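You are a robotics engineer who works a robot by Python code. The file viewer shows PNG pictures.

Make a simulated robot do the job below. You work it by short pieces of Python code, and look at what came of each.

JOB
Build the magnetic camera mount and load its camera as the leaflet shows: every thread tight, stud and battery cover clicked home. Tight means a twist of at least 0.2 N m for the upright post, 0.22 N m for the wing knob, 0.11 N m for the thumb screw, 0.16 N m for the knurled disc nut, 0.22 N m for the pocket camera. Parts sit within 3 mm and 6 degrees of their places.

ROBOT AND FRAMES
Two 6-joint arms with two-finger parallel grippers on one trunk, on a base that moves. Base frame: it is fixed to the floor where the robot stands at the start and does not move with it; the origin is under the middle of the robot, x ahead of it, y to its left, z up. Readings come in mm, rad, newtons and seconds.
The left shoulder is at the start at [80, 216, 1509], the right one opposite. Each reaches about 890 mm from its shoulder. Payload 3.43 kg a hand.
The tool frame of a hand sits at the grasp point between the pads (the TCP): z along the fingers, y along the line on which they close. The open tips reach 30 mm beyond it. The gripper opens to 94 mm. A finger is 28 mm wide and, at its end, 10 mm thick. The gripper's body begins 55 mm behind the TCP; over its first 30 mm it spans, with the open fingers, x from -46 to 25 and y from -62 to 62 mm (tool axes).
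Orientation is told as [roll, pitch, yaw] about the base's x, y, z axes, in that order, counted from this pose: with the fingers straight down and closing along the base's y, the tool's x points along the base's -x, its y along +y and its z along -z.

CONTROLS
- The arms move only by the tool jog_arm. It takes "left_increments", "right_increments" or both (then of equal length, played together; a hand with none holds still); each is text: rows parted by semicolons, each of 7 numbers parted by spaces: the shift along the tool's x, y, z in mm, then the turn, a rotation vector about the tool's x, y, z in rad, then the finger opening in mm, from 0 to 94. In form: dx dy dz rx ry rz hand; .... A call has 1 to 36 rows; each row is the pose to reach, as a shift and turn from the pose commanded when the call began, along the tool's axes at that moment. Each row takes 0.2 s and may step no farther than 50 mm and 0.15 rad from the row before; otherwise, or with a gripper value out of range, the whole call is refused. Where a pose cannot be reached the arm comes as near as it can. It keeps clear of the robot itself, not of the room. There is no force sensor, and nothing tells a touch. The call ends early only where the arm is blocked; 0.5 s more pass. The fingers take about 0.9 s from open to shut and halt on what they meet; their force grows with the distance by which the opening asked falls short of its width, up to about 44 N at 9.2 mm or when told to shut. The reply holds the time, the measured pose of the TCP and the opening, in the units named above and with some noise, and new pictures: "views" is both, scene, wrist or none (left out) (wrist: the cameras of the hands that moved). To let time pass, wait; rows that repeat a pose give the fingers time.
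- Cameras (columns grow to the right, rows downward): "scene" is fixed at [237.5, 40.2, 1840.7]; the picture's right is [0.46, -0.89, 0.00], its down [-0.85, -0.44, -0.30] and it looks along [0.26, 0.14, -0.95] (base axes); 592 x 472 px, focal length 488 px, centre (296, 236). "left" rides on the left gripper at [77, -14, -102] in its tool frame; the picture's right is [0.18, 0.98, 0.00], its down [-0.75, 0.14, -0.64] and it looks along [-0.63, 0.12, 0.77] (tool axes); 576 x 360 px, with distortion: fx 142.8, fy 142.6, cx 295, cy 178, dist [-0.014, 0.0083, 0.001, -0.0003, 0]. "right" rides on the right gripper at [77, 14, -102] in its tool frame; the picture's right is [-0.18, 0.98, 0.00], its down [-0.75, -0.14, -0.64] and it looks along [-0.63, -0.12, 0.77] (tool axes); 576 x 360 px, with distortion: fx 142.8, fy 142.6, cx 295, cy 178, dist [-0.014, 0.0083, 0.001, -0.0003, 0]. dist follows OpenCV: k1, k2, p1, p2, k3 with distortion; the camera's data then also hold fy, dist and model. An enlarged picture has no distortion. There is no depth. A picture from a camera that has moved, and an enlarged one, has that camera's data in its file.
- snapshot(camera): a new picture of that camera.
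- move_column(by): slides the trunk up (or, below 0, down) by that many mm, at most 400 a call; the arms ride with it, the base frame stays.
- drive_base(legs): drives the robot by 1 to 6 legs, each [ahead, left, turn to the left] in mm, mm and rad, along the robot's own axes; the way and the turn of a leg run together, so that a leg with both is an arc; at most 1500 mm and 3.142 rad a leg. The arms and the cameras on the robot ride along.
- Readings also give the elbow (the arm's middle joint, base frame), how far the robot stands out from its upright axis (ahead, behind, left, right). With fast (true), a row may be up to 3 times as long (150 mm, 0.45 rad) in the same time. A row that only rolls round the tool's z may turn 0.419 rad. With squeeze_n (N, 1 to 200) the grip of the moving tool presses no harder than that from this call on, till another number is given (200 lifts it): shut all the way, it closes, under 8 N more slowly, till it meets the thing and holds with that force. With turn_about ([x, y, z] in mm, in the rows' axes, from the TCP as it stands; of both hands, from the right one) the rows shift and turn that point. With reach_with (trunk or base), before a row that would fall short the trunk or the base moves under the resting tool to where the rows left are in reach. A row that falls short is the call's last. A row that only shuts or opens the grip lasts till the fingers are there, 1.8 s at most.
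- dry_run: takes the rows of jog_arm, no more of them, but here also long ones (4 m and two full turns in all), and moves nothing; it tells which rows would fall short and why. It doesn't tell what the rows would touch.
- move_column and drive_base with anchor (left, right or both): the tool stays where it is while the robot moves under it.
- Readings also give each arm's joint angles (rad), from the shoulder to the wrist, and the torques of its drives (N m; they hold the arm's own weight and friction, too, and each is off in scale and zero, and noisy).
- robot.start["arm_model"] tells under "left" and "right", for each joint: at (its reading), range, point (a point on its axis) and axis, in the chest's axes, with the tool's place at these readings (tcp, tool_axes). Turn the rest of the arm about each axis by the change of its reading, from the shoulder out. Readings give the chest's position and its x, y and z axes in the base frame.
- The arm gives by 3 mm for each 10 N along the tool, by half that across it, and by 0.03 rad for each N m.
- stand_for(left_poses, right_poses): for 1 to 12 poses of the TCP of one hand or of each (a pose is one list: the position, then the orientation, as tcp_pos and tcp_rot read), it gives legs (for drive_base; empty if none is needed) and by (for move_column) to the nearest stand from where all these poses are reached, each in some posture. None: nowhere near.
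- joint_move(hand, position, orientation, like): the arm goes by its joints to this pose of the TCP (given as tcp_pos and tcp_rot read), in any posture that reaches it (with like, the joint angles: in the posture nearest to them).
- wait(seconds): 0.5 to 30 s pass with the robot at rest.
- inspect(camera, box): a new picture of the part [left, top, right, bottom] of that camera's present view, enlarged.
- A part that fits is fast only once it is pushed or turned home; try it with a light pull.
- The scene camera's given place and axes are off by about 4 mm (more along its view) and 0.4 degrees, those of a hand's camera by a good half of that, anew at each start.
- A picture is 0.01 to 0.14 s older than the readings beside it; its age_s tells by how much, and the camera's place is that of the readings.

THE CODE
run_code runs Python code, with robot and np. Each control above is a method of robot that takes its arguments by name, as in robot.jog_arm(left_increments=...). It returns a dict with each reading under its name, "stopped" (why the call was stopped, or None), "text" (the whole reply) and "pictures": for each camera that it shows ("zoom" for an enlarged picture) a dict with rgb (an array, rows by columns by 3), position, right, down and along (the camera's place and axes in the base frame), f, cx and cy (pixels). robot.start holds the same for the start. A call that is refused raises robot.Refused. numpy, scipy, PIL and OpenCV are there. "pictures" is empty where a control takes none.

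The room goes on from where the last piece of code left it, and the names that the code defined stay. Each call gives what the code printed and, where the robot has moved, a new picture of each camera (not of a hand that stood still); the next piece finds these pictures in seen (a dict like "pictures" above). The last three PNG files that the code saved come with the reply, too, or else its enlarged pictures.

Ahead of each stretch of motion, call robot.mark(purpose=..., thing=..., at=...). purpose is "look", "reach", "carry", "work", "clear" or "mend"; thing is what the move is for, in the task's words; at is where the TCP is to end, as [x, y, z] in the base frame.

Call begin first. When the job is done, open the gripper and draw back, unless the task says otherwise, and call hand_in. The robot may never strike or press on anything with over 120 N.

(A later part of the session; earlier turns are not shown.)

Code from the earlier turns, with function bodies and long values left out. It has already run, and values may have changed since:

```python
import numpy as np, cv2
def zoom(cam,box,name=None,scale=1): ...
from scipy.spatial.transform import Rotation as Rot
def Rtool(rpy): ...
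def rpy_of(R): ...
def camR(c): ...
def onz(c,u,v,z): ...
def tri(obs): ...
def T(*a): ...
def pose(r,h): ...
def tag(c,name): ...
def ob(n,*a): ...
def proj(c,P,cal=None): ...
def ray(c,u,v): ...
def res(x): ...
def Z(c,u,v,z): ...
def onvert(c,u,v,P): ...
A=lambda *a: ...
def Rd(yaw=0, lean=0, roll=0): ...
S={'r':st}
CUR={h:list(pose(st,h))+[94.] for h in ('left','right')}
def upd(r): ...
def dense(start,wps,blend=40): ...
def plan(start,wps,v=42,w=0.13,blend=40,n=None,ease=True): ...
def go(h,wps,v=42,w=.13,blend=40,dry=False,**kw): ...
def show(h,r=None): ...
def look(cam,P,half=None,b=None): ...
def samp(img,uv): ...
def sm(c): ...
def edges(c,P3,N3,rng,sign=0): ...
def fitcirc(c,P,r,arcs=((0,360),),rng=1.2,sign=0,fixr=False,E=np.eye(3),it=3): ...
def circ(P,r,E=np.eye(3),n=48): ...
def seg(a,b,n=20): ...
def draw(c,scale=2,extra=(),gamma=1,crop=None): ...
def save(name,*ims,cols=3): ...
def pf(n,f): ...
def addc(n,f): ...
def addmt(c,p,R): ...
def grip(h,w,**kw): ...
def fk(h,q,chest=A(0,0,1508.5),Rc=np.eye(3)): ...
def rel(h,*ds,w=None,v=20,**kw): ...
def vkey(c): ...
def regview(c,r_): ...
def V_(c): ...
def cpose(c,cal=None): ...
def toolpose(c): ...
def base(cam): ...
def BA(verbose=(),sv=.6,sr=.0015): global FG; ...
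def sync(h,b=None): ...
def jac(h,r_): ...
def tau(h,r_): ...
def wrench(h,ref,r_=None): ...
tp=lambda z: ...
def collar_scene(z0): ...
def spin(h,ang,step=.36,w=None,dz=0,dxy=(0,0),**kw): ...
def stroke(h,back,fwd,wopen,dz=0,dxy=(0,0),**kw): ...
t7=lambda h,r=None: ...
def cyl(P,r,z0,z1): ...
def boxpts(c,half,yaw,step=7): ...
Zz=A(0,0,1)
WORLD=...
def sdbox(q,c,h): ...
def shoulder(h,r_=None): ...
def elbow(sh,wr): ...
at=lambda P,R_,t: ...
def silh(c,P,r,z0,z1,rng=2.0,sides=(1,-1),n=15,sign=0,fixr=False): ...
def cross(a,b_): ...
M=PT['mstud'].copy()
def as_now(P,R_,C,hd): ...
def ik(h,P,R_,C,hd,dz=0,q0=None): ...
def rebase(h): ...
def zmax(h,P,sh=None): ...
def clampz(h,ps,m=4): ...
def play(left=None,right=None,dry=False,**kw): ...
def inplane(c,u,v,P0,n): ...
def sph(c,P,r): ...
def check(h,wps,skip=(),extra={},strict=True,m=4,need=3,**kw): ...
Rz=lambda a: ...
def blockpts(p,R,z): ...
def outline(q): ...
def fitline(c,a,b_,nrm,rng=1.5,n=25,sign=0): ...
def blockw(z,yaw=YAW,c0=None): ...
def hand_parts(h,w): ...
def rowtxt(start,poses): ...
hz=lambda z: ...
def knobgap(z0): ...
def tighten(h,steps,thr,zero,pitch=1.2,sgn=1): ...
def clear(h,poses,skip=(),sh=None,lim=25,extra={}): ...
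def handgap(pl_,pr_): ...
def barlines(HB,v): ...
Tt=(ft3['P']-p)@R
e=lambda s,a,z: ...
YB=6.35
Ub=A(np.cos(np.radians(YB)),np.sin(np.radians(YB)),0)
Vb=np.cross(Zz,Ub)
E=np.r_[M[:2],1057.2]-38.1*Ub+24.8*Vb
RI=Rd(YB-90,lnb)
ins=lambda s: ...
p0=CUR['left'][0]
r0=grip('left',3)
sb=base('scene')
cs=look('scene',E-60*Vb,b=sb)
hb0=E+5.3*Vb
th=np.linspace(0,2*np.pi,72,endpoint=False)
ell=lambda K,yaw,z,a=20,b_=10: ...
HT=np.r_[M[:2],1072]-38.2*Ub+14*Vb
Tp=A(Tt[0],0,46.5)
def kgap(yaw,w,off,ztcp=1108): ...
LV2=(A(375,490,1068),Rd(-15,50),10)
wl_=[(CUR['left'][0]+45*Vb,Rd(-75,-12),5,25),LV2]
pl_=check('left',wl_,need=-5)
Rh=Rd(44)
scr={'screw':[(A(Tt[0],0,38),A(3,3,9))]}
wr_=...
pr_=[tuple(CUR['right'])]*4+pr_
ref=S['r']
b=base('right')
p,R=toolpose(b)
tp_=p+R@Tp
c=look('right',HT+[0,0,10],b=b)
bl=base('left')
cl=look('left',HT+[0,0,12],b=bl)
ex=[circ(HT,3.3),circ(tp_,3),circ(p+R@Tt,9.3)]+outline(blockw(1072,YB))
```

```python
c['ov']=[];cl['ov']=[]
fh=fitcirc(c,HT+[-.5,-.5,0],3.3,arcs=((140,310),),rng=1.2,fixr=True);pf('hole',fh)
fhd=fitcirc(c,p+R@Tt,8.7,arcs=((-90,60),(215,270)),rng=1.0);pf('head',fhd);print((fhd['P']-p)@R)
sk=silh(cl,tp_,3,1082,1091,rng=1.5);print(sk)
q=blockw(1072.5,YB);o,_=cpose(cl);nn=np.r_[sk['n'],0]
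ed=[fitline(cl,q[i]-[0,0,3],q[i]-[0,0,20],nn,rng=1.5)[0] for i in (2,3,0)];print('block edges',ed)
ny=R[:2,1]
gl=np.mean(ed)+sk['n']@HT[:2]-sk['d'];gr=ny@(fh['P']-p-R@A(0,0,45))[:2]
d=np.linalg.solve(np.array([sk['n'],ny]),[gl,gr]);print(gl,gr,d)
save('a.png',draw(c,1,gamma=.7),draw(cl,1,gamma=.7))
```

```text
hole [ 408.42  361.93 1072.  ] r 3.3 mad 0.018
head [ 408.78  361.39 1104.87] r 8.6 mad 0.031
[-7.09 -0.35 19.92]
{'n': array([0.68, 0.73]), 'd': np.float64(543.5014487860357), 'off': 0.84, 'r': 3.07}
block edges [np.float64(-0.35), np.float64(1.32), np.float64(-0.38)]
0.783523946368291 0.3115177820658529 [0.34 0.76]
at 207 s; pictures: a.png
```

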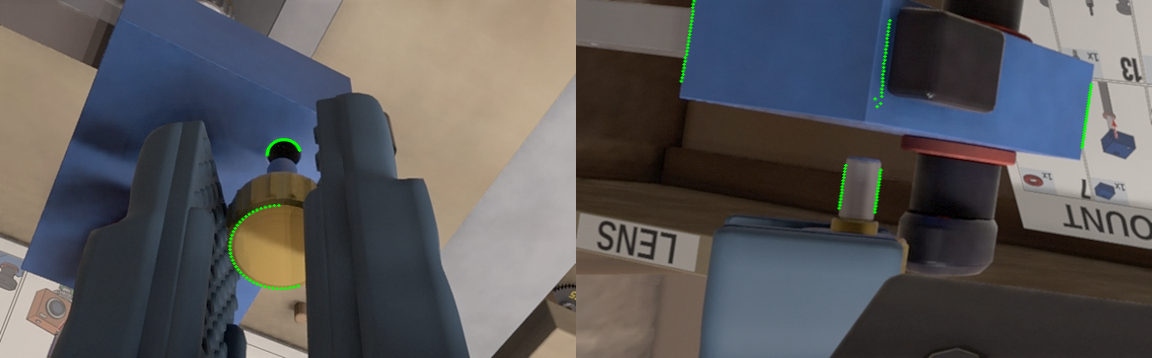

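```python
gl=-.365+sk['n']@HT[:2]-sk['d'];d=np.r_[np.linalg.solve(np.array([sk['n'],ny]),[gl,gr+.3]),0];print(d)
rel('right',d+[0,0,-4],d+[0,0,-12],v=3.5);show('right');print(wrench('right',ref))
def screwz():
    bl=base('left');cl=look('left',HT+[0,0,12],b=bl);return cl
cl=screwz();save('a.png',draw(cl,1,gamma=.7))
```

```text
[-0.29  0.57  0.  ]
right t 208.2 pos [ 403.9  358.3 1117.5] err [ 0.21 -0.3   6.  ] rot err deg [ 0.2  -0.12  0.06] w 17.7 
  q [-0.695, 0.663, 0.0, 1.267, 0.0, -1.929, 0.532] tau [-0.18, 17.54, 0.3, 3.06, -0.06, 0.65, -0.12] chest z 1508.1
[-0.71 -1.98 -7.47  0.84 -0.21  0.06]
at 208 s; pictures: scene, right, a.png
```

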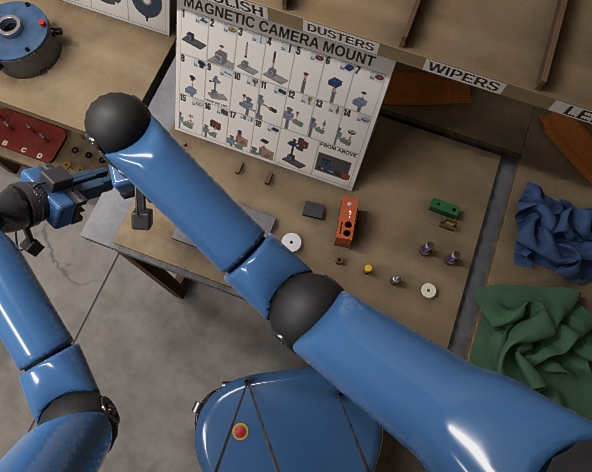

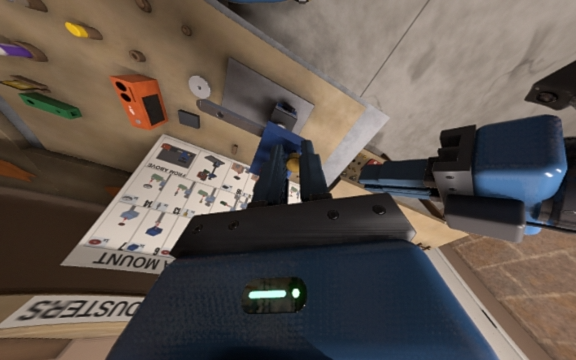

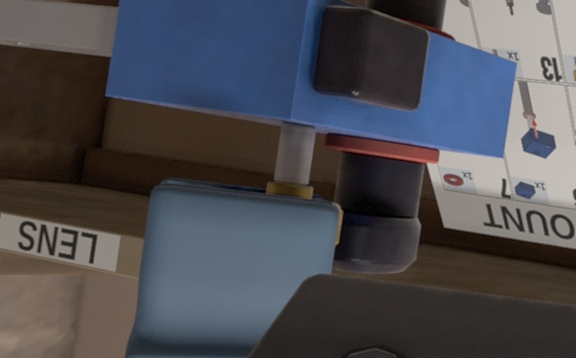

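```python
def screwstate():
    b=base('right');p,R=toolpose(b);tp_=p+R@A(-7.2,-.2,45.5)
    c=look('right',HT+[0,0,10],b=b);bl=base('left');cl=look('left',HT+[0,0,12],b=bl)
    sk=silh(cl,tp_,3,1075,1082,rng=1.2);q=blockw(1072.5,YB);nn=np.r_[sk['n'],0]
    ed=[fitline(cl,q[i]-[0,0,3],q[i]-[0,0,20],nn,rng=1.2)[0] for i in (2,0)]
    print('left lateral: hole minus shank',np.mean(ed)+sk['n']@HT[:2]-sk['d'],'tip',tp_)
    return b,c,cl
b,c,cl=screwstate()
save('a.png',draw(c,4,gamma=.6,crop=(HT+[0,0,5],300)),draw(cl,4,gamma=.7,crop=(HT+[0,0,5],300)))
```

```text
left lateral: hole minus shank -0.6938424101348346 tip [ 408.87  363.22 1072.15]
at 208 s; pictures: a.png
```

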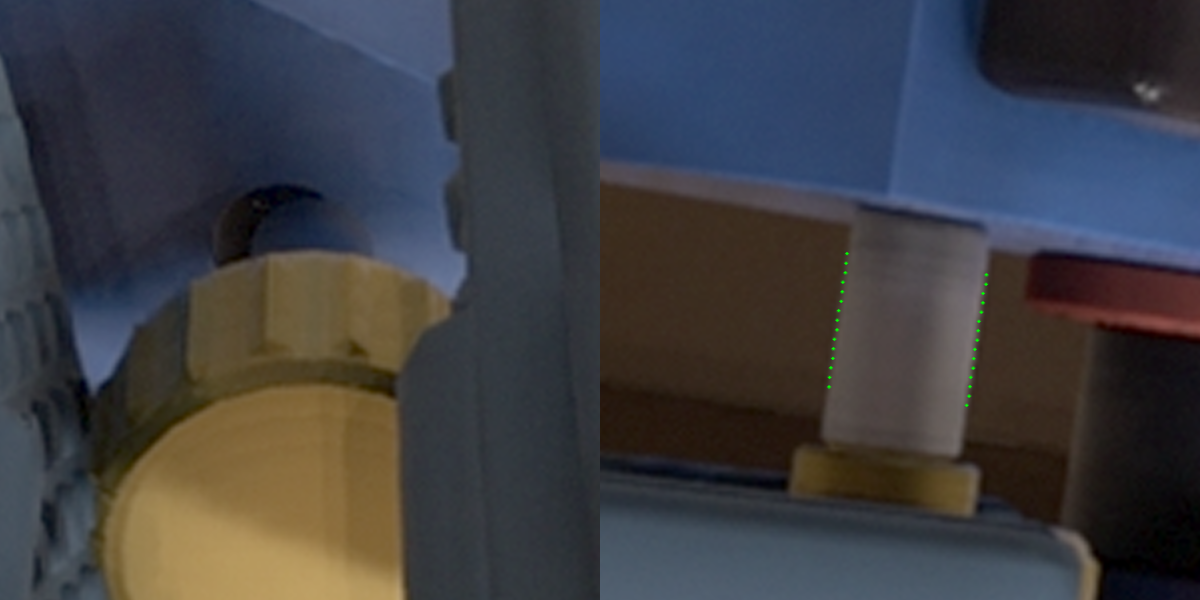

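```python
d=np.r_[np.linalg.solve(np.array([sk['n'],ny]),[-.7,-1.25]),0];print(d)
robot.mark(purpose='mend',thing='thumb screw',at=list(CUR['right'][0]+d))
rel('right',(0,0,3.2),d+[0,0,3.2],v=1.6);show('right');print(wrench('right',ref))
b,c,cl=screwstate()
save('a.png',draw(c,4,gamma=.6,crop=(HT+[0,0,5],250)),draw(cl,4,gamma=.7,crop=(HT+[0,0,5],250)))
```

```text
[ 0.41 -1.34  0.  ]
right t 209.3 pos [ 403.9  358.1 1117.6] err [-0.2   0.84  2.9 ] rot err deg [ 0.2  -0.12  0.06] w 17.7 
  q [-0.695, 0.658, 0.0, 1.279, 0.002, -1.934, 0.534] tau [0.29, 20.41, 0.22, 4.17, -0.02, 0.18, -0.16] chest z 1508.5
[ 0.32 -1.6  -1.93  0.32  0.15  0.1 ]
left lateral: hole minus shank -0.4428188148208392 tip [ 408.82  363.   1072.23]
at 209 s; pictures: scene, a.png
```

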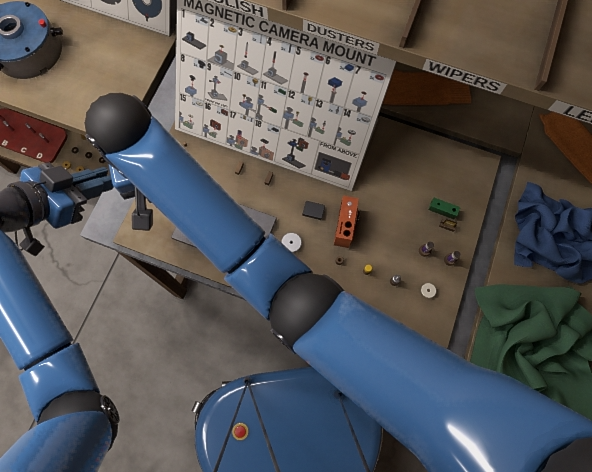

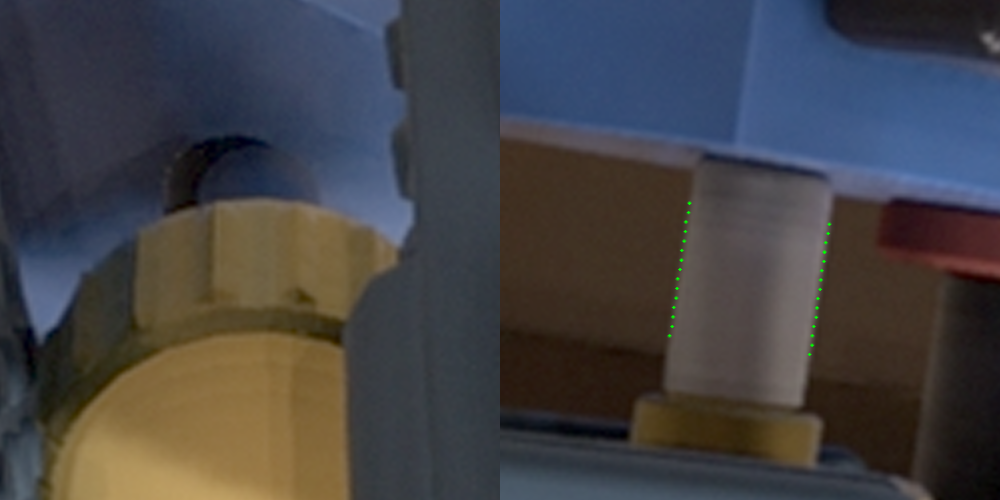

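```python
rel('right',A(.45,-.9,.5),v=1);show('right');print(wrench('right',ref))
b,c,cl=screwstate()
save('a.png',draw(c,4,gamma=.6,crop=(HT+[0,0,5],200)),draw(cl,4,gamma=.7,crop=(HT+[0,0,5],200)))
```

```text
right t 210.3 pos [ 403.9  357.4 1117.6] err [-0.65  1.04  2.4 ] rot err deg [ 0.16 -0.    0.06] w 17.7 
  q [-0.691, 0.653, 0.0, 1.285, 0.002, -1.936, 0.531] tau [0.71, 21.19, 0.34, 4.74, -0.21, -0.38, -0.17] chest z 1508.5
[ 0.46 -3.94  1.18  0.2   0.13  0.11]
left lateral: hole minus shank -0.1752169729969637 tip [ 409.1   362.48 1071.71]
at 210 s; pictures: scene, a.png
```

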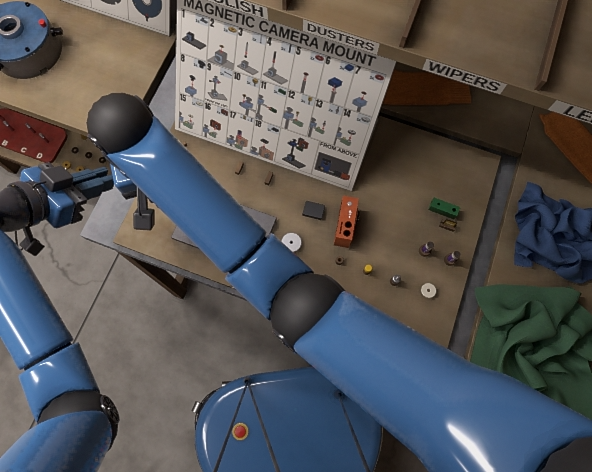

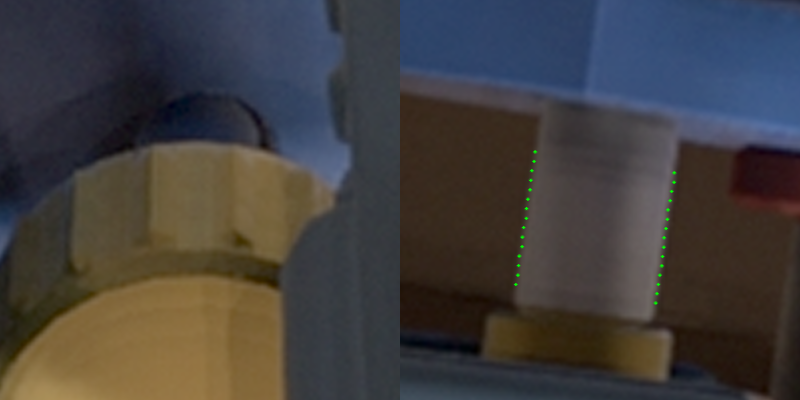

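```python
robot.mark(purpose='carry',thing='thumb screw',at=list(CUR['right'][0]-[0,0,6]))
rel('right',A(-.2,.4,-7),v=2);show('right');print(wrench('right',ref))
def screwh(z0):
    bl=base('left');cl=look('left',HT+[0,0,10],b=bl);o,_=cpose(cl);dd=(HT-o)*[1,1,0];dd/=np.linalg.norm(dd);nn=np.cross(Zz,dd);c0=np.r_[HT[:2],0]-.3*nn
    k=fitline(cl,c0-nn*1.5-dd*3.6+Zz*z0,c0+nn*1.5-dd*3.6+Zz*z0,Zz,rng=1.6,n=8)[0]+z0
    q=blockw(1072.8,YB);t=fitline(cl,q[2]+3*Vb,q[2]+18*Vb,Zz,rng=1.5)[0]+1072.8
    print('collar over block top %.2f'%(k-t));return cl
cl=screwh(1080.5);save('a.png',draw(cl,2,gamma=.7,crop=(HT+[0,0,10],250)))
```

```text
right t 211.3 pos [ 403.1  357.5 1112.1] err [-1.25  0.74  3.9 ] rot err deg [ 0.12 -0.2   0.06] w 17.7 
  q [-0.693, 0.651, 0.0, 1.271, -0.002, -1.922, 0.531] tau [0.23, 18.81, 0.45, 4.11, 0.41, -0.59, -0.18] chest z 1508.7
[-1.34 -7.18 -1.27  0.84  0.44  0.12]
collar over block top 8.87
at 211 s; pictures: scene, right, a.png
```

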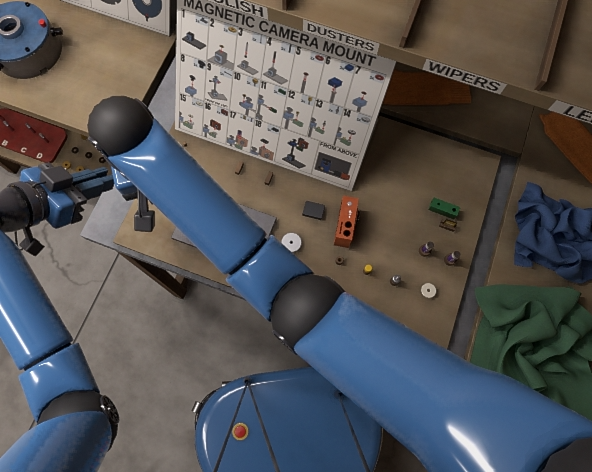

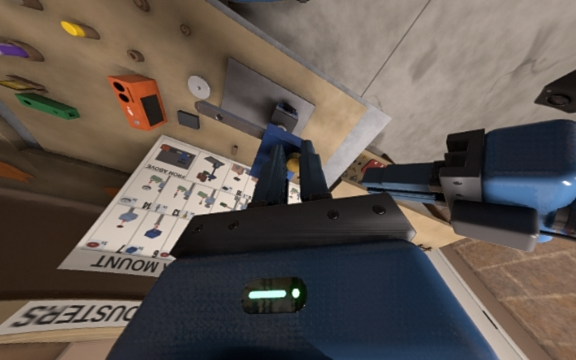

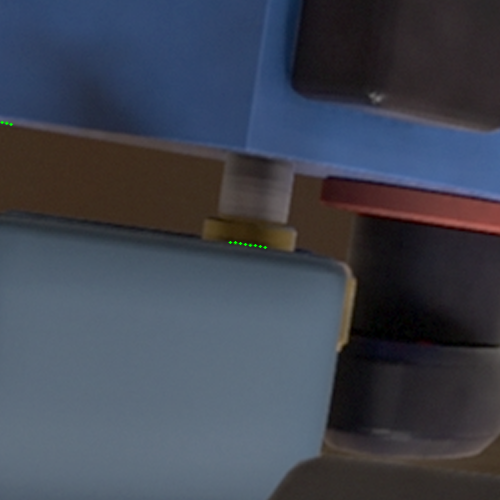

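```python
def spin2(h,ang,off,step=.39,w=None,dz=0,dxy=(0,0),**kw):
    a=np.radians(ang);w=CUR[h][2] if w is None else w;d=A(dxy[0],dxy[1],-dz);dt=d@CUR[h][1];off=np.array(off,float)
    for stp in (step,.145):
        N=int(np.ceil(abs(a)/stp+(.9 if abs(a)>2*stp else 0)));wt=np.ones(N)
        if N>=4: wt[0]=.6;wt[-1]=.5
        s=np.cumsum(wt)/wt.sum()
        try:
            r=upd(robot.jog_arm(**{h+'_increments':'; '.join('%.2f %.2f %.2f 0 0 %.4f %.1f'%(*(dt*k),a*k,w) for k in s)},turn_about=[float(x) for x in off],**kw));break
        except robot.Refused as e: print('refused',e)
    P=CUR[h][0]+CUR[h][1]@off+d;Rn=CUR[h][1]@Rot.from_rotvec([0,0,a]).as_matrix();CUR[h]=[P-Rn@off,Rn,w]
    if r['stopped']: print(r['text'])
    return r
robot.mark(purpose='work',thing='thumb screw',at=[403,358,1108])
rel('right',A(.3,.9,-1),v=2);print(wrench('right',ref));cl=screwh(1079.2)
OFF=A(-7.2,0,0)
spin2('right',104,OFF,dz=.2);show('right');print(wrench('right',ref));cl=screwh(1079)
b=base('right');c=look('right',HT+[0,0,25],b=b)
save('a.png',draw(cl,1,gamma=.7),draw(c,1,gamma=.6))
```

```text
[ 0.52 -1.59 -7.06  0.58  0.25  0.06]
collar over block top 6.00
refused row 2 steps farther than a row can; nothing moved
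right t 214.9 pos [ 405.1  368.1 1112.1] err [-1.13 -0.79  5.1 ] rot err deg [-0.15 -0.09  0.47] w 17.7 
  q [-0.696, 0.693, 0.0, 1.194, -0.003, -1.89, 2.342] tau [-0.9, 19.6, 0.0, 3.61, 0.26, 0.92, -0.07] chest z 1507.8
[-1.09  1.72 -5.48  0.43 -0.02  0.01]
collar over block top 5.67
at 215 s; pictures: scene, right, a.png
```

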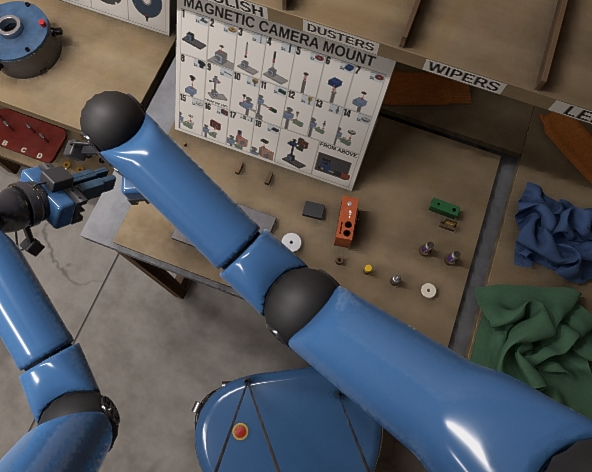

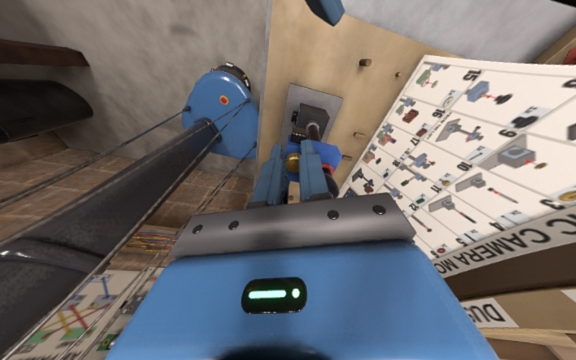

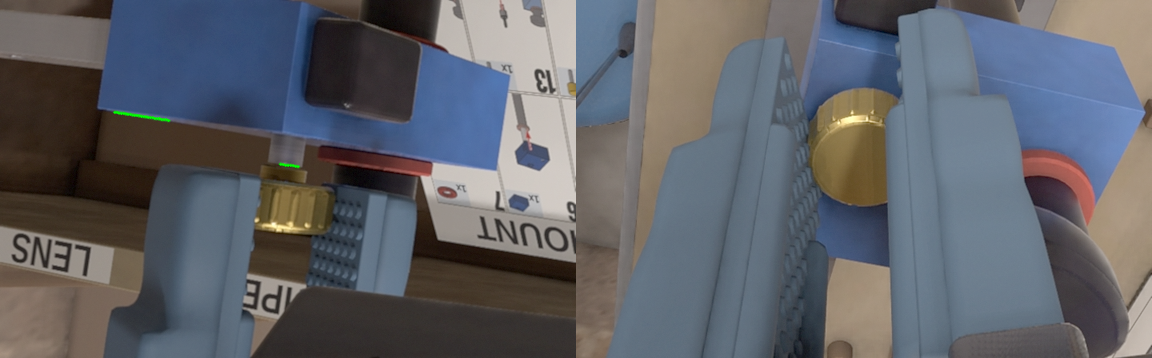

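```python
AX=CUR['right'][0]+CUR['right'][1]@OFF;print(AX,np.degrees(rpy_of(CUR['right'][1])))
Rcur=CUR['right'][1];yaw_now=-60.;Rbase=Rz(60)@Rcur
def arc(y0,y1,off0,off1,w,step=.33,AXp=None):
    N=int(np.ceil(np.radians(abs(y1-y0))/step+.9));wt=np.ones(N)
    if N>=4: wt[0]=.6;wt[-1]=.5
    out=[]
    for k in np.cumsum(wt)/wt.sum():
        R_=Rz(y0+(y1-y0)*k)@Rbase;out.append(((AX if AXp is None else AXp)-R_@A(off0+(off1-off0)*k,0,0),R_,w))
    return out
def tstroke(y_from,y_hi,y_lo,off0,off1,wo=25,wc=13):
    a=[(CUR['right'][0],CUR['right'][1],wo)];bk=arc(y_from,y_hi,off0,off1,wo);cl_=[(bk[-1][0],bk[-1][1],wc)]
    return a+bk+cl_+arc(y_hi,y_lo,off1,off1,wc)
ps=tstroke(-60,46,-65,-7.2,-8.5)
clear('right',[(P+[0,0,1.6],R_,max(w,19)) for P,R_,w in ps],lim=8)
r=play(right=ps,fast=True);show('right');print(wrench('right',ref));cl=screwh(1078.6)
b=base('right');c=look('right',HT+[0,0,25],b=b)
save('a.png',draw(cl,1,gamma=.7),draw(c,1,gamma=.6))
```

```text
[ 409.83  362.66 1107.  ] [  0.   0. -60.]
clearance (16 rows): {('blue', 'finger'): (7.1, 15), ('knob', 'finger'): (2.2, 8), ('washer2', 'finger'): (6.0, 7)}
right t 219.4 pos [ 405.7  369.1 1108.8] err [-0.54 -1.26  1.8 ] rot err deg [-0.02  0.05 -0.15] w 17.7 
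  q [-0.696, 0.691, 0.0, 1.185, 0.002, -1.88, 2.443] tau [-1.12, 25.31, 0.31, 5.69, 0.53, 0.98, -0.09] chest z 1507.8
[-0.17  6.51  2.4  -0.41  0.42  0.03]
collar over block top 5.42
at 219 s; pictures: scene, right, a.png
```

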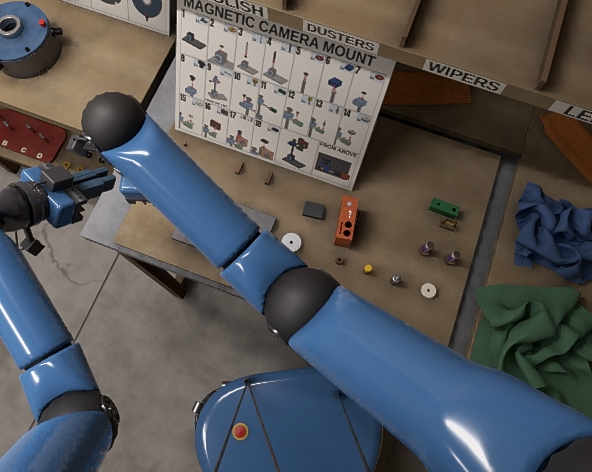

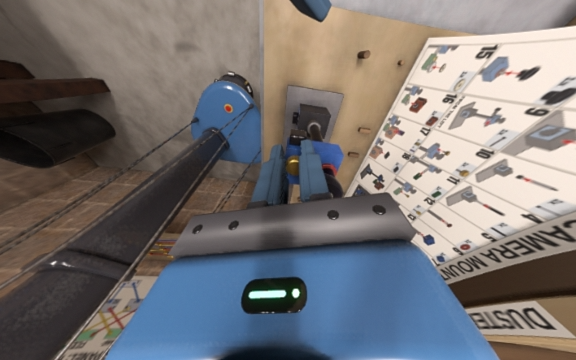

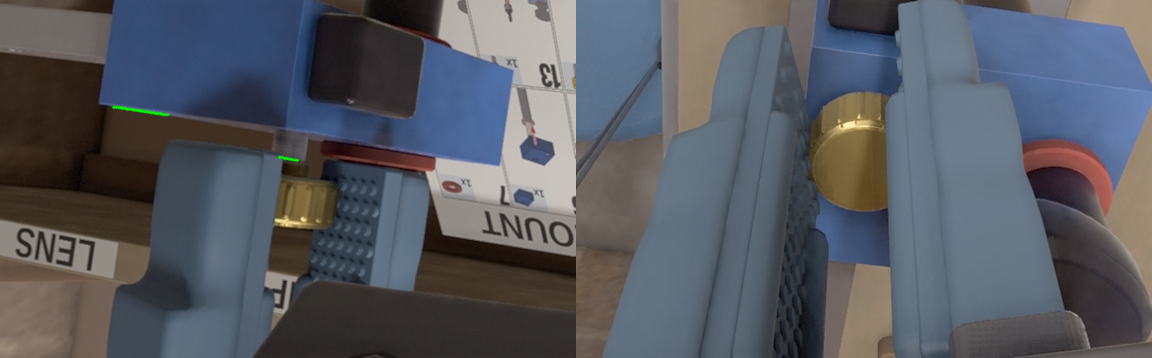

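```python
AX=AX+A(-.27,-.62,0)
def two(n):
    ps=[]
    for k in range(n):
        a=[(ps[-1][0],ps[-1][1],25)] if ps else [(CUR['right'][0],CUR['right'][1],25)]
        bk=arc(-65,46,-8.5,-8.5,25);ps+=a+bk+[(bk[-1][0],bk[-1][1],13)]+arc(46,-65,-8.5,-8.5,13)
    return ps
hcol=5.42
for k in range(4):
    r=play(right=two(2),fast=True);print(r['time'],r['right_joint torques'],r['right_width'],wrench('right',ref))
    hcol-=.6;cl=screwh(1073.1+hcol)
    if t7('right')>.02: break
b=base('right');c=look('right',HT+[0,0,25],b=b)
save('a.png',draw(cl,1,gamma=.7),draw(c,1,gamma=.6))
```

```text
227.8 [2.98, 24.25, 0.04, 4.93, -0.62, 0.07, -0.12] 17.6 [ 6.21  2.6   2.72 -0.81  0.79  0.06]
collar over block top 4.93
236.2 [2.26, 21.3, 0.29, 4.6, -0.55, 0.39, -0.09] 17.4 [ 3.72 -1.61 -0.97  0.38  0.28  0.03]
collar over block top 4.29
244.0 [2.33, 22.29, 0.03, 4.63, -0.69, -0.08, -0.19] 17.4 [ 4.23 -0.92  1.11 -0.26  0.33  0.13]
collar over block top 3.73
252.2 [2.33, 23.6, 0.56, 4.83, -0.33, 0.1, -0.25] 17.7 [ 5.06  1.83  1.98 -0.55  0.8   0.19]
collar over block top 3.11
at 252 s; pictures: scene, a.png
```

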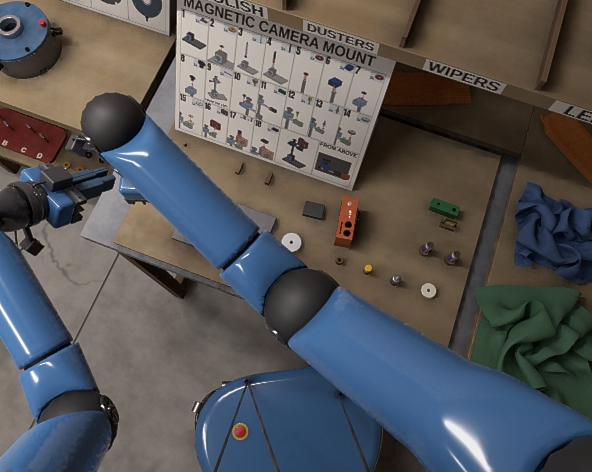

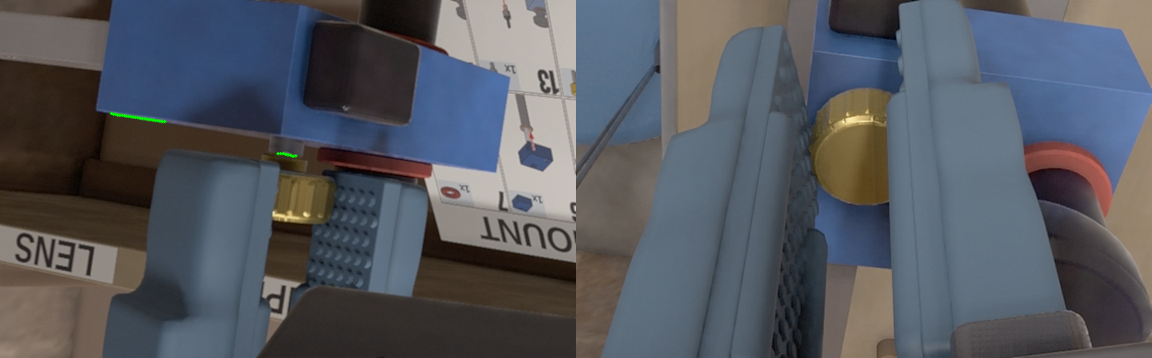

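```python
import inspect as _i
robot.mark(purpose='work',thing='thumb screw',at=[406,369.7,1107])
r0=S['r'];print('t7',t7('right'))
AX=AX+A(-0.3,0,0)
r=play(right=two(2),fast=True)
print(r['stopped'],r['right_width'],t7('right'),wrench('right',r0))
cl=screwh(1074.5)
```

```text
t7 -0.25
None 17.1 -0.23 [-0.86 -1.31  1.18 -0.04 -0.2  -0.02]
collar over block top 2.51
at 261 s; pictures: scene, 529_zoom.png
```

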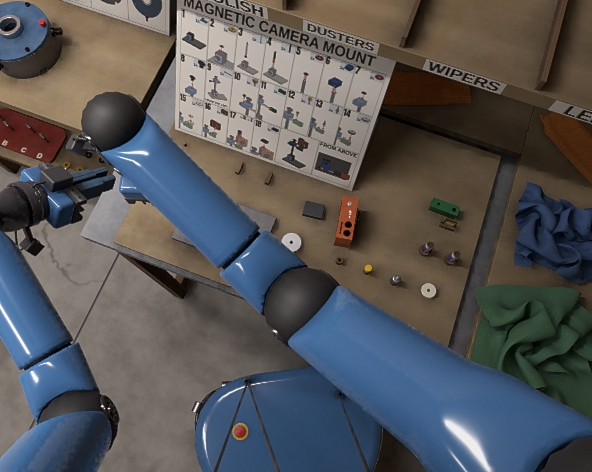

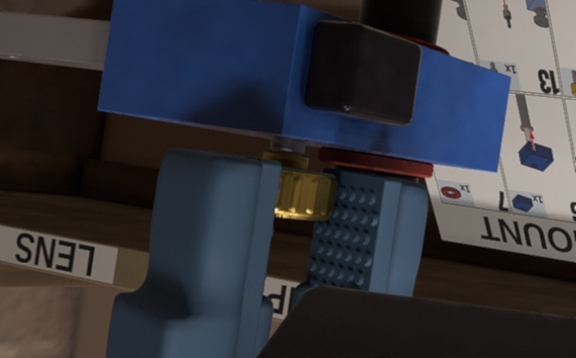

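```python
r=play(right=two(1),fast=True)
print(r['stopped'],r['right_width'],t7('right'),wrench('right',r0))
p,R=pose(r,'right');print('yaw lag',np.degrees(Rot.from_matrix(R@CUR['right'][1].T).as_rotvec()),p-CUR['right'][0])
cl=screwh(1074.2)
```

```text
None 17.8 -0.08 [-4.49 -1.77  1.95  0.16 -0.58 -0.17]
yaw lag [ 0.13 -0.    0.2 ] [ 0.03  0.06 -0.2 ]
collar over block top 2.28
at 266 s; pictures: scene, 533_zoom.png
```

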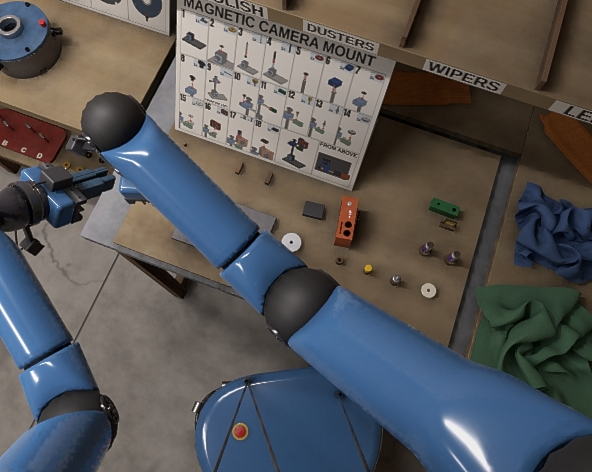

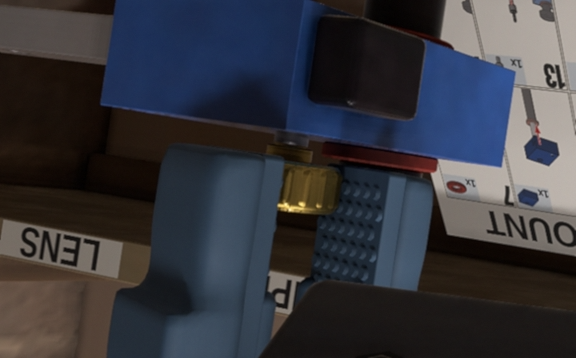

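```python
a=[(CUR['right'][0],CUR['right'][1],25)];bk=arc(-65,5,-8.5,-8.5,25)
r=play(right=a+bk,fast=True);rf=r;print('free t7',t7('right'))
r=play(right=[(bk[-1][0],bk[-1][1],13)]);print('closed',r['right_width'],t7('right'),wrench('right',rf))
yy=5
def tstep(d):
    global yy
    r=play(right=arc(yy,yy-d,-8.5,-8.5,13,step=.14));yy-=d
    p,R=pose(r,'right');print(yy,'t7',t7('right'),'w',r['right_width'],'lag',np.degrees(Rot.from_matrix(R@CUR['right'][1].T).as_rotvec()),wrench('right',rf));return r
r=tstep(15)
if t7('right')<0.12: r=tstep(10)
```

```text
free t7 -0.19
closed 17.6 -0.2 [ 0.27 -2.3  -0.17 -0.01 -0.04  0.01]
-10 t7 0.08 w 18.1 lag [-0.04 -0.23  0.26] [ 0.08 -1.77 -0.96 -0.03 -0.18 -0.27]
-20 t7 -0.01 w 17.2 lag [ 0.1  -0.22  0.12] [ 0.21 -7.31  1.33  0.93 -0.19 -0.18]
at 271 s; pictures: scene, right
```

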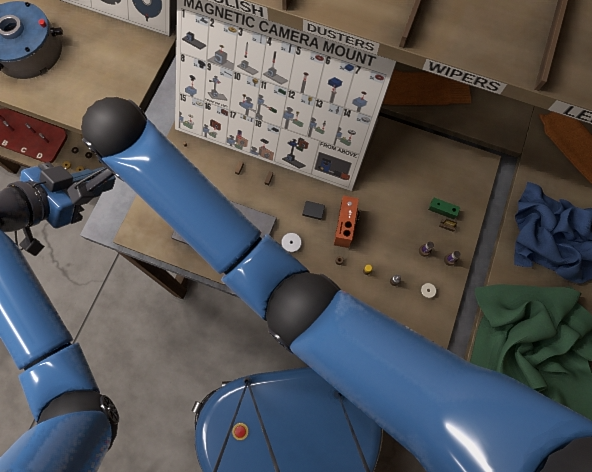

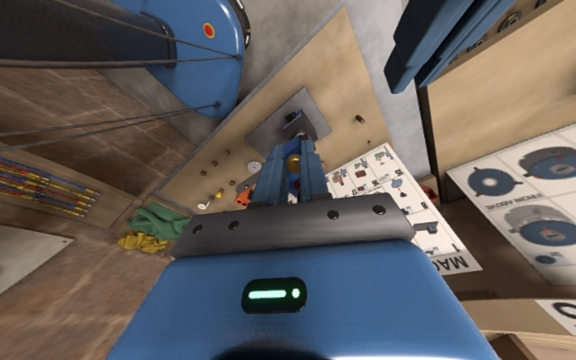

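```python
vals=[];ws=[]
for k in range(5):
    r=robot.wait(seconds=0.5);vals.append(t7('right',r));ws.append(wrench('right',rf,r))
print(vals,np.mean(vals),np.mean(ws,0))
cl=screwh(1074.1)
cr=look('right',AX*[1,1,0]+[0,0,1084],half=25)
```

```text
[-0.12, -0.01, -0.04, -0.09, -0.06] -0.064 [ 0.55 -4.35  1.49  0.13 -0.15 -0.12]
collar over block top 2.47
at 274 s; pictures: scene, 546_zoom.png, 548_zoom.png
```

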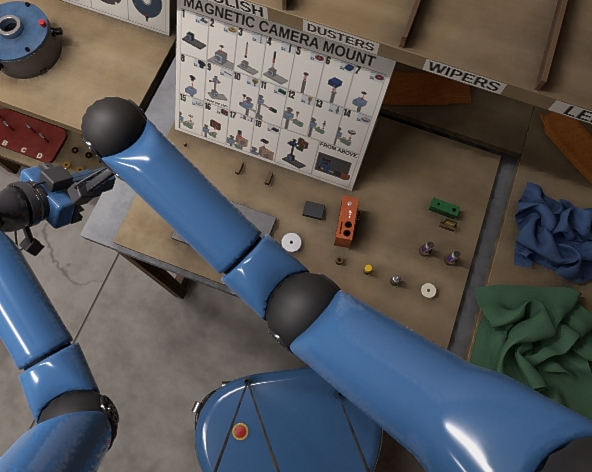

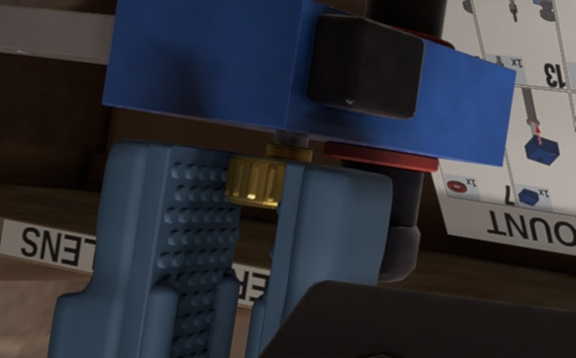

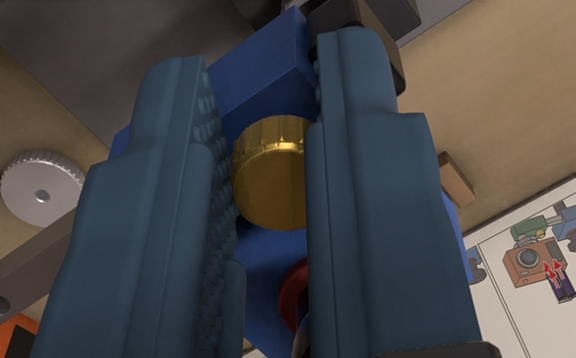

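```python
c_a=look('right',AX*[1,1,0]+[0,0,1084],half=14)
l_a=look('left',HT*[1,1,0]+[0,0,1079],half=14)
def tstep(d,w=7):
    global yy
    r=play(right=[(CUR['right'][0],CUR['right'][1],w)]*(CUR['right'][2]!=w)+arc(yy,yy-d,-8.5,-8.5,w,step=.14));yy-=d
    p,R=pose(r,'right');print(yy,'t7',t7('right'),'w',r['right_width'],'lag',np.degrees(Rot.from_matrix(R@CUR['right'][1].T).as_rotvec()),wrench('right',rf));return r
r=tstep(15)
def avg(h,ref,n=4):
    vals=[t7(h)];ws=[wrench(h,ref)]
    for k in range(n):
        r=robot.wait(seconds=0.5);vals.append(t7(h,r));ws.append(wrench(h,ref,r))
    print(vals,'mean %.3f'%np.mean(vals),np.mean(ws,0));return np.mean(vals)
avg('right',rf,3)
c_b=look('right',AX*[1,1,0]+[0,0,1084],half=14)
l_b=look('left',HT*[1,1,0]+[0,0,1079],half=14)
from PIL import Image
Image.fromarray(np.vstack([np.hstack([c_a['rgb'],c_b['rgb']]),np.hstack([l_a['rgb'],l_b['rgb']])])).save('cmp.png')
```

```text
-35 t7 0.44 w 17.2 lag [-0.08 -0.01  0.57] [-0.72 -0.56 -0.35 -0.02 -0.31 -0.63]
[0.44, 0.21, 0.15, 0.07] mean 0.218 [-1.66 -4.27  0.07  0.52 -0.32 -0.41]
at 276 s; pictures: scene, right, cmp.png
```

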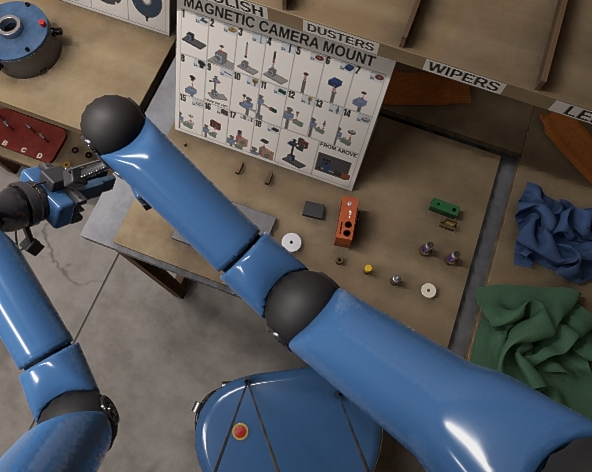

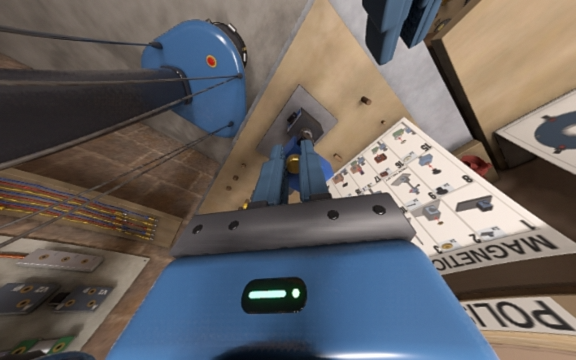

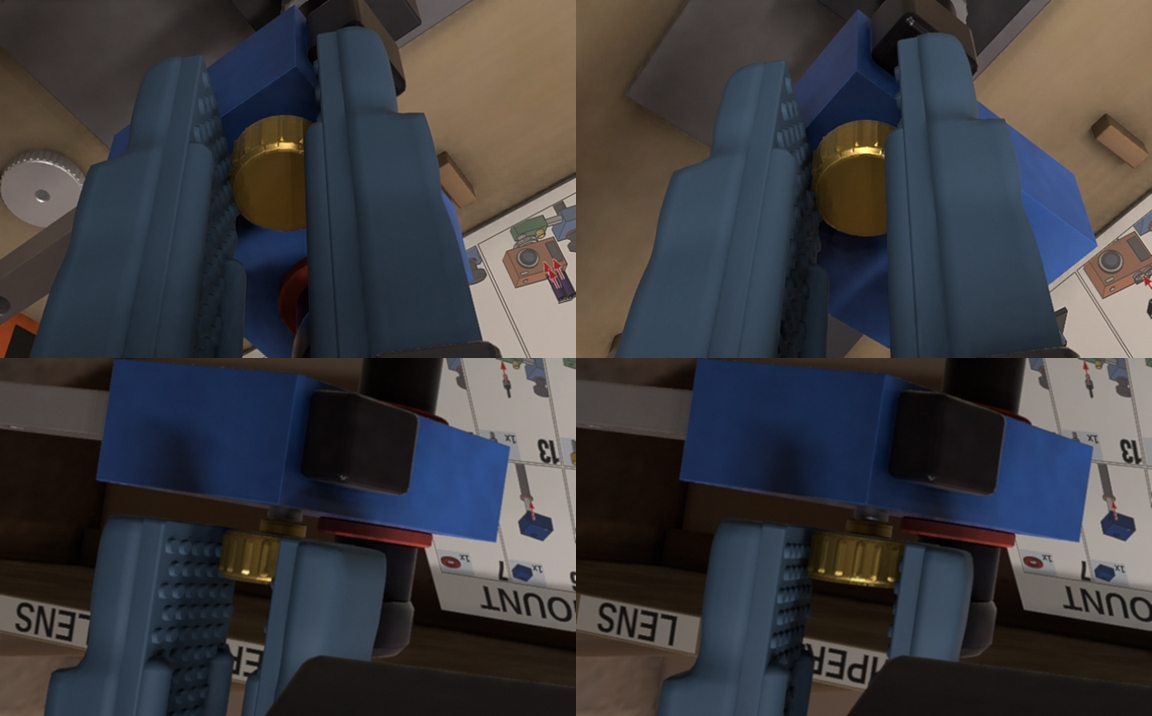

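```python
p0,R0,_=CUR['right']
robot.mark(purpose='clear',thing='thumb screw',at=[405,350,1146])
play(right=[(p0,R0,27)])
print(WORLD.keys())
wps=[(p0+[0,0,32],R0,27,8),(A(405,350,1146),Rd(-45,0),32)]
ps=plan(CUR['right'],wps,v=30);r=play(right=ps,dry=True);print(r['text'][:300])
r=play(right=ps);show(r)
print(r['stands out'])
cl=look('left',HT*[1,1,0]+[0,0,1070],half=30)
```

```text
dict_keys(['mag', 'sleeve', 'leaflet', 'shelf', 'camera', 'cover', 'disc', 'green', 'card', 'bat1', 'bat2', 'stud', 'pin', 'felt', 'peg', 'washer1', 'blue', 'washer2', 'backbench', 'knob', 'cradle', 'bar'])
right hand would fall short: row 7, 8, 9 (row 7: joint 5 at its end (1 is at the shoulder); short by 3.0 mm and 0.052 rad; no clear posture reaches the last pose from here; it does with the base -71.0 mm ahead and 71.0 to the left; it does with the tool turned by [0.157, 0.209, 0.0] rad about the base axes; with reach_with the robot looks for a place from which the rows are in reach)
right hand would fall short: row 7, 8, 9 (row 7: joint 5 at its end (1 is at the shoulder); short by 3.0 mm and 0.052 rad; no clear posture reaches the last pose from here; it does with the base -71.0 mm ahead and 71.0 to the left; it does with the tool turned by [0.157, 0.209, 0.0] rad about the ba
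Traceback (most recent call last):
  File "code111", line 7, in <module>
    r=play(right=ps);show(r)
                     ~~~~^^^
  File "code13", line 61, in show
    r=r or S['r'];p,R=pose(r,h)
                      ~~~~^^^^^
  File "code9", line 3, in pose
    def pose(r,h): return np.array(r[h+'_tcp_pos'],float),Rtool(r[h+'_tcp_rot'])
                                     ~^~~~~~~~~~~
TypeError: unsupported operand type(s) for +: 'dict' and 'str'
at 279 s; pictures: scene, right
```

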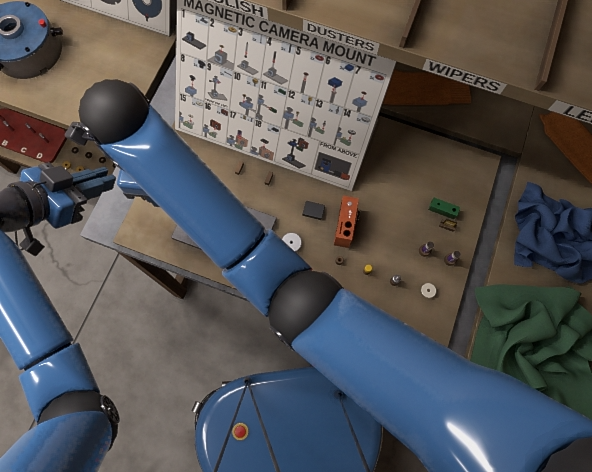

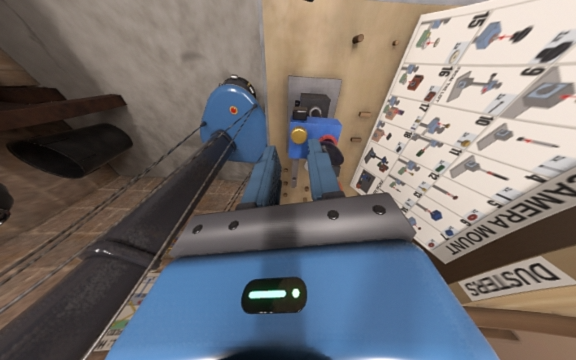

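```python
print(S['r']['text'])
print(CUR['right'])
cl=look('left',HT*[1,1,0]+[0,0,1070],half=30)
```

```text
time: 279.0
left_tcp_pos: [375.1, 490.9, 1069.2]
left_tcp_rot: [-0.002, -0.875, -0.266]
left_width: 9.7
left_joint angles: [0.426, 0.187, 0.0, 1.632, 0.834, -1.531, -1.208]
left_joint torques: [-0.73, 10.81, 0.49, 7.3, 0.91, 0.13, 0.0]
left_elbow: [62.7, 261.8, 1157.4]
right_tcp_pos: [404.5, 355.0, 1145.9]
right_tcp_rot: [0.0, 0.003, -1.212]
right_width: 31.0
right_joint angles: [-0.691, 0.672, 0.0, 1.344, 0.0, -2.012, 2.512]
right_joint torques: [-0.15, 22.7, 0.43, 4.48, 0.01, 0.35, -0.14]
right_elbow: [324.9, 62.4, 1243.2]
right hand out of reach, approached as far as the arm can: row 7 (row 7: joint 5 at its end (1 is at the shoulder); short by 3.0 mm and 0.052 rad)
right joints allow a turn about the tool's z of: [0.349, -5.411]
trunk travel left (down, up): [-840.0, 0.0]
robot x, y, heading: [61.5, -55.5, 0.607]
stands out: [596.0, 394.0, 454.0, 368.0]
chest position: [66.1, -51.6, 1507.1]
chest axes: [[0.8206, 0.5715, -0.0003], [-0.5715, 0.8206, -0.0001], [0.0002, 0.0002, 1.0]]
[array([ 405.,  350., 1146.]), array([[-0.17,  0.98,  0.  ],
       [ 0.98,  0.17,  0.  ],
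       [ 0.  ,  0.  , -1.  ]]), np.float64(32.0)]
at 279 s; pictures: 568_zoom.png
```

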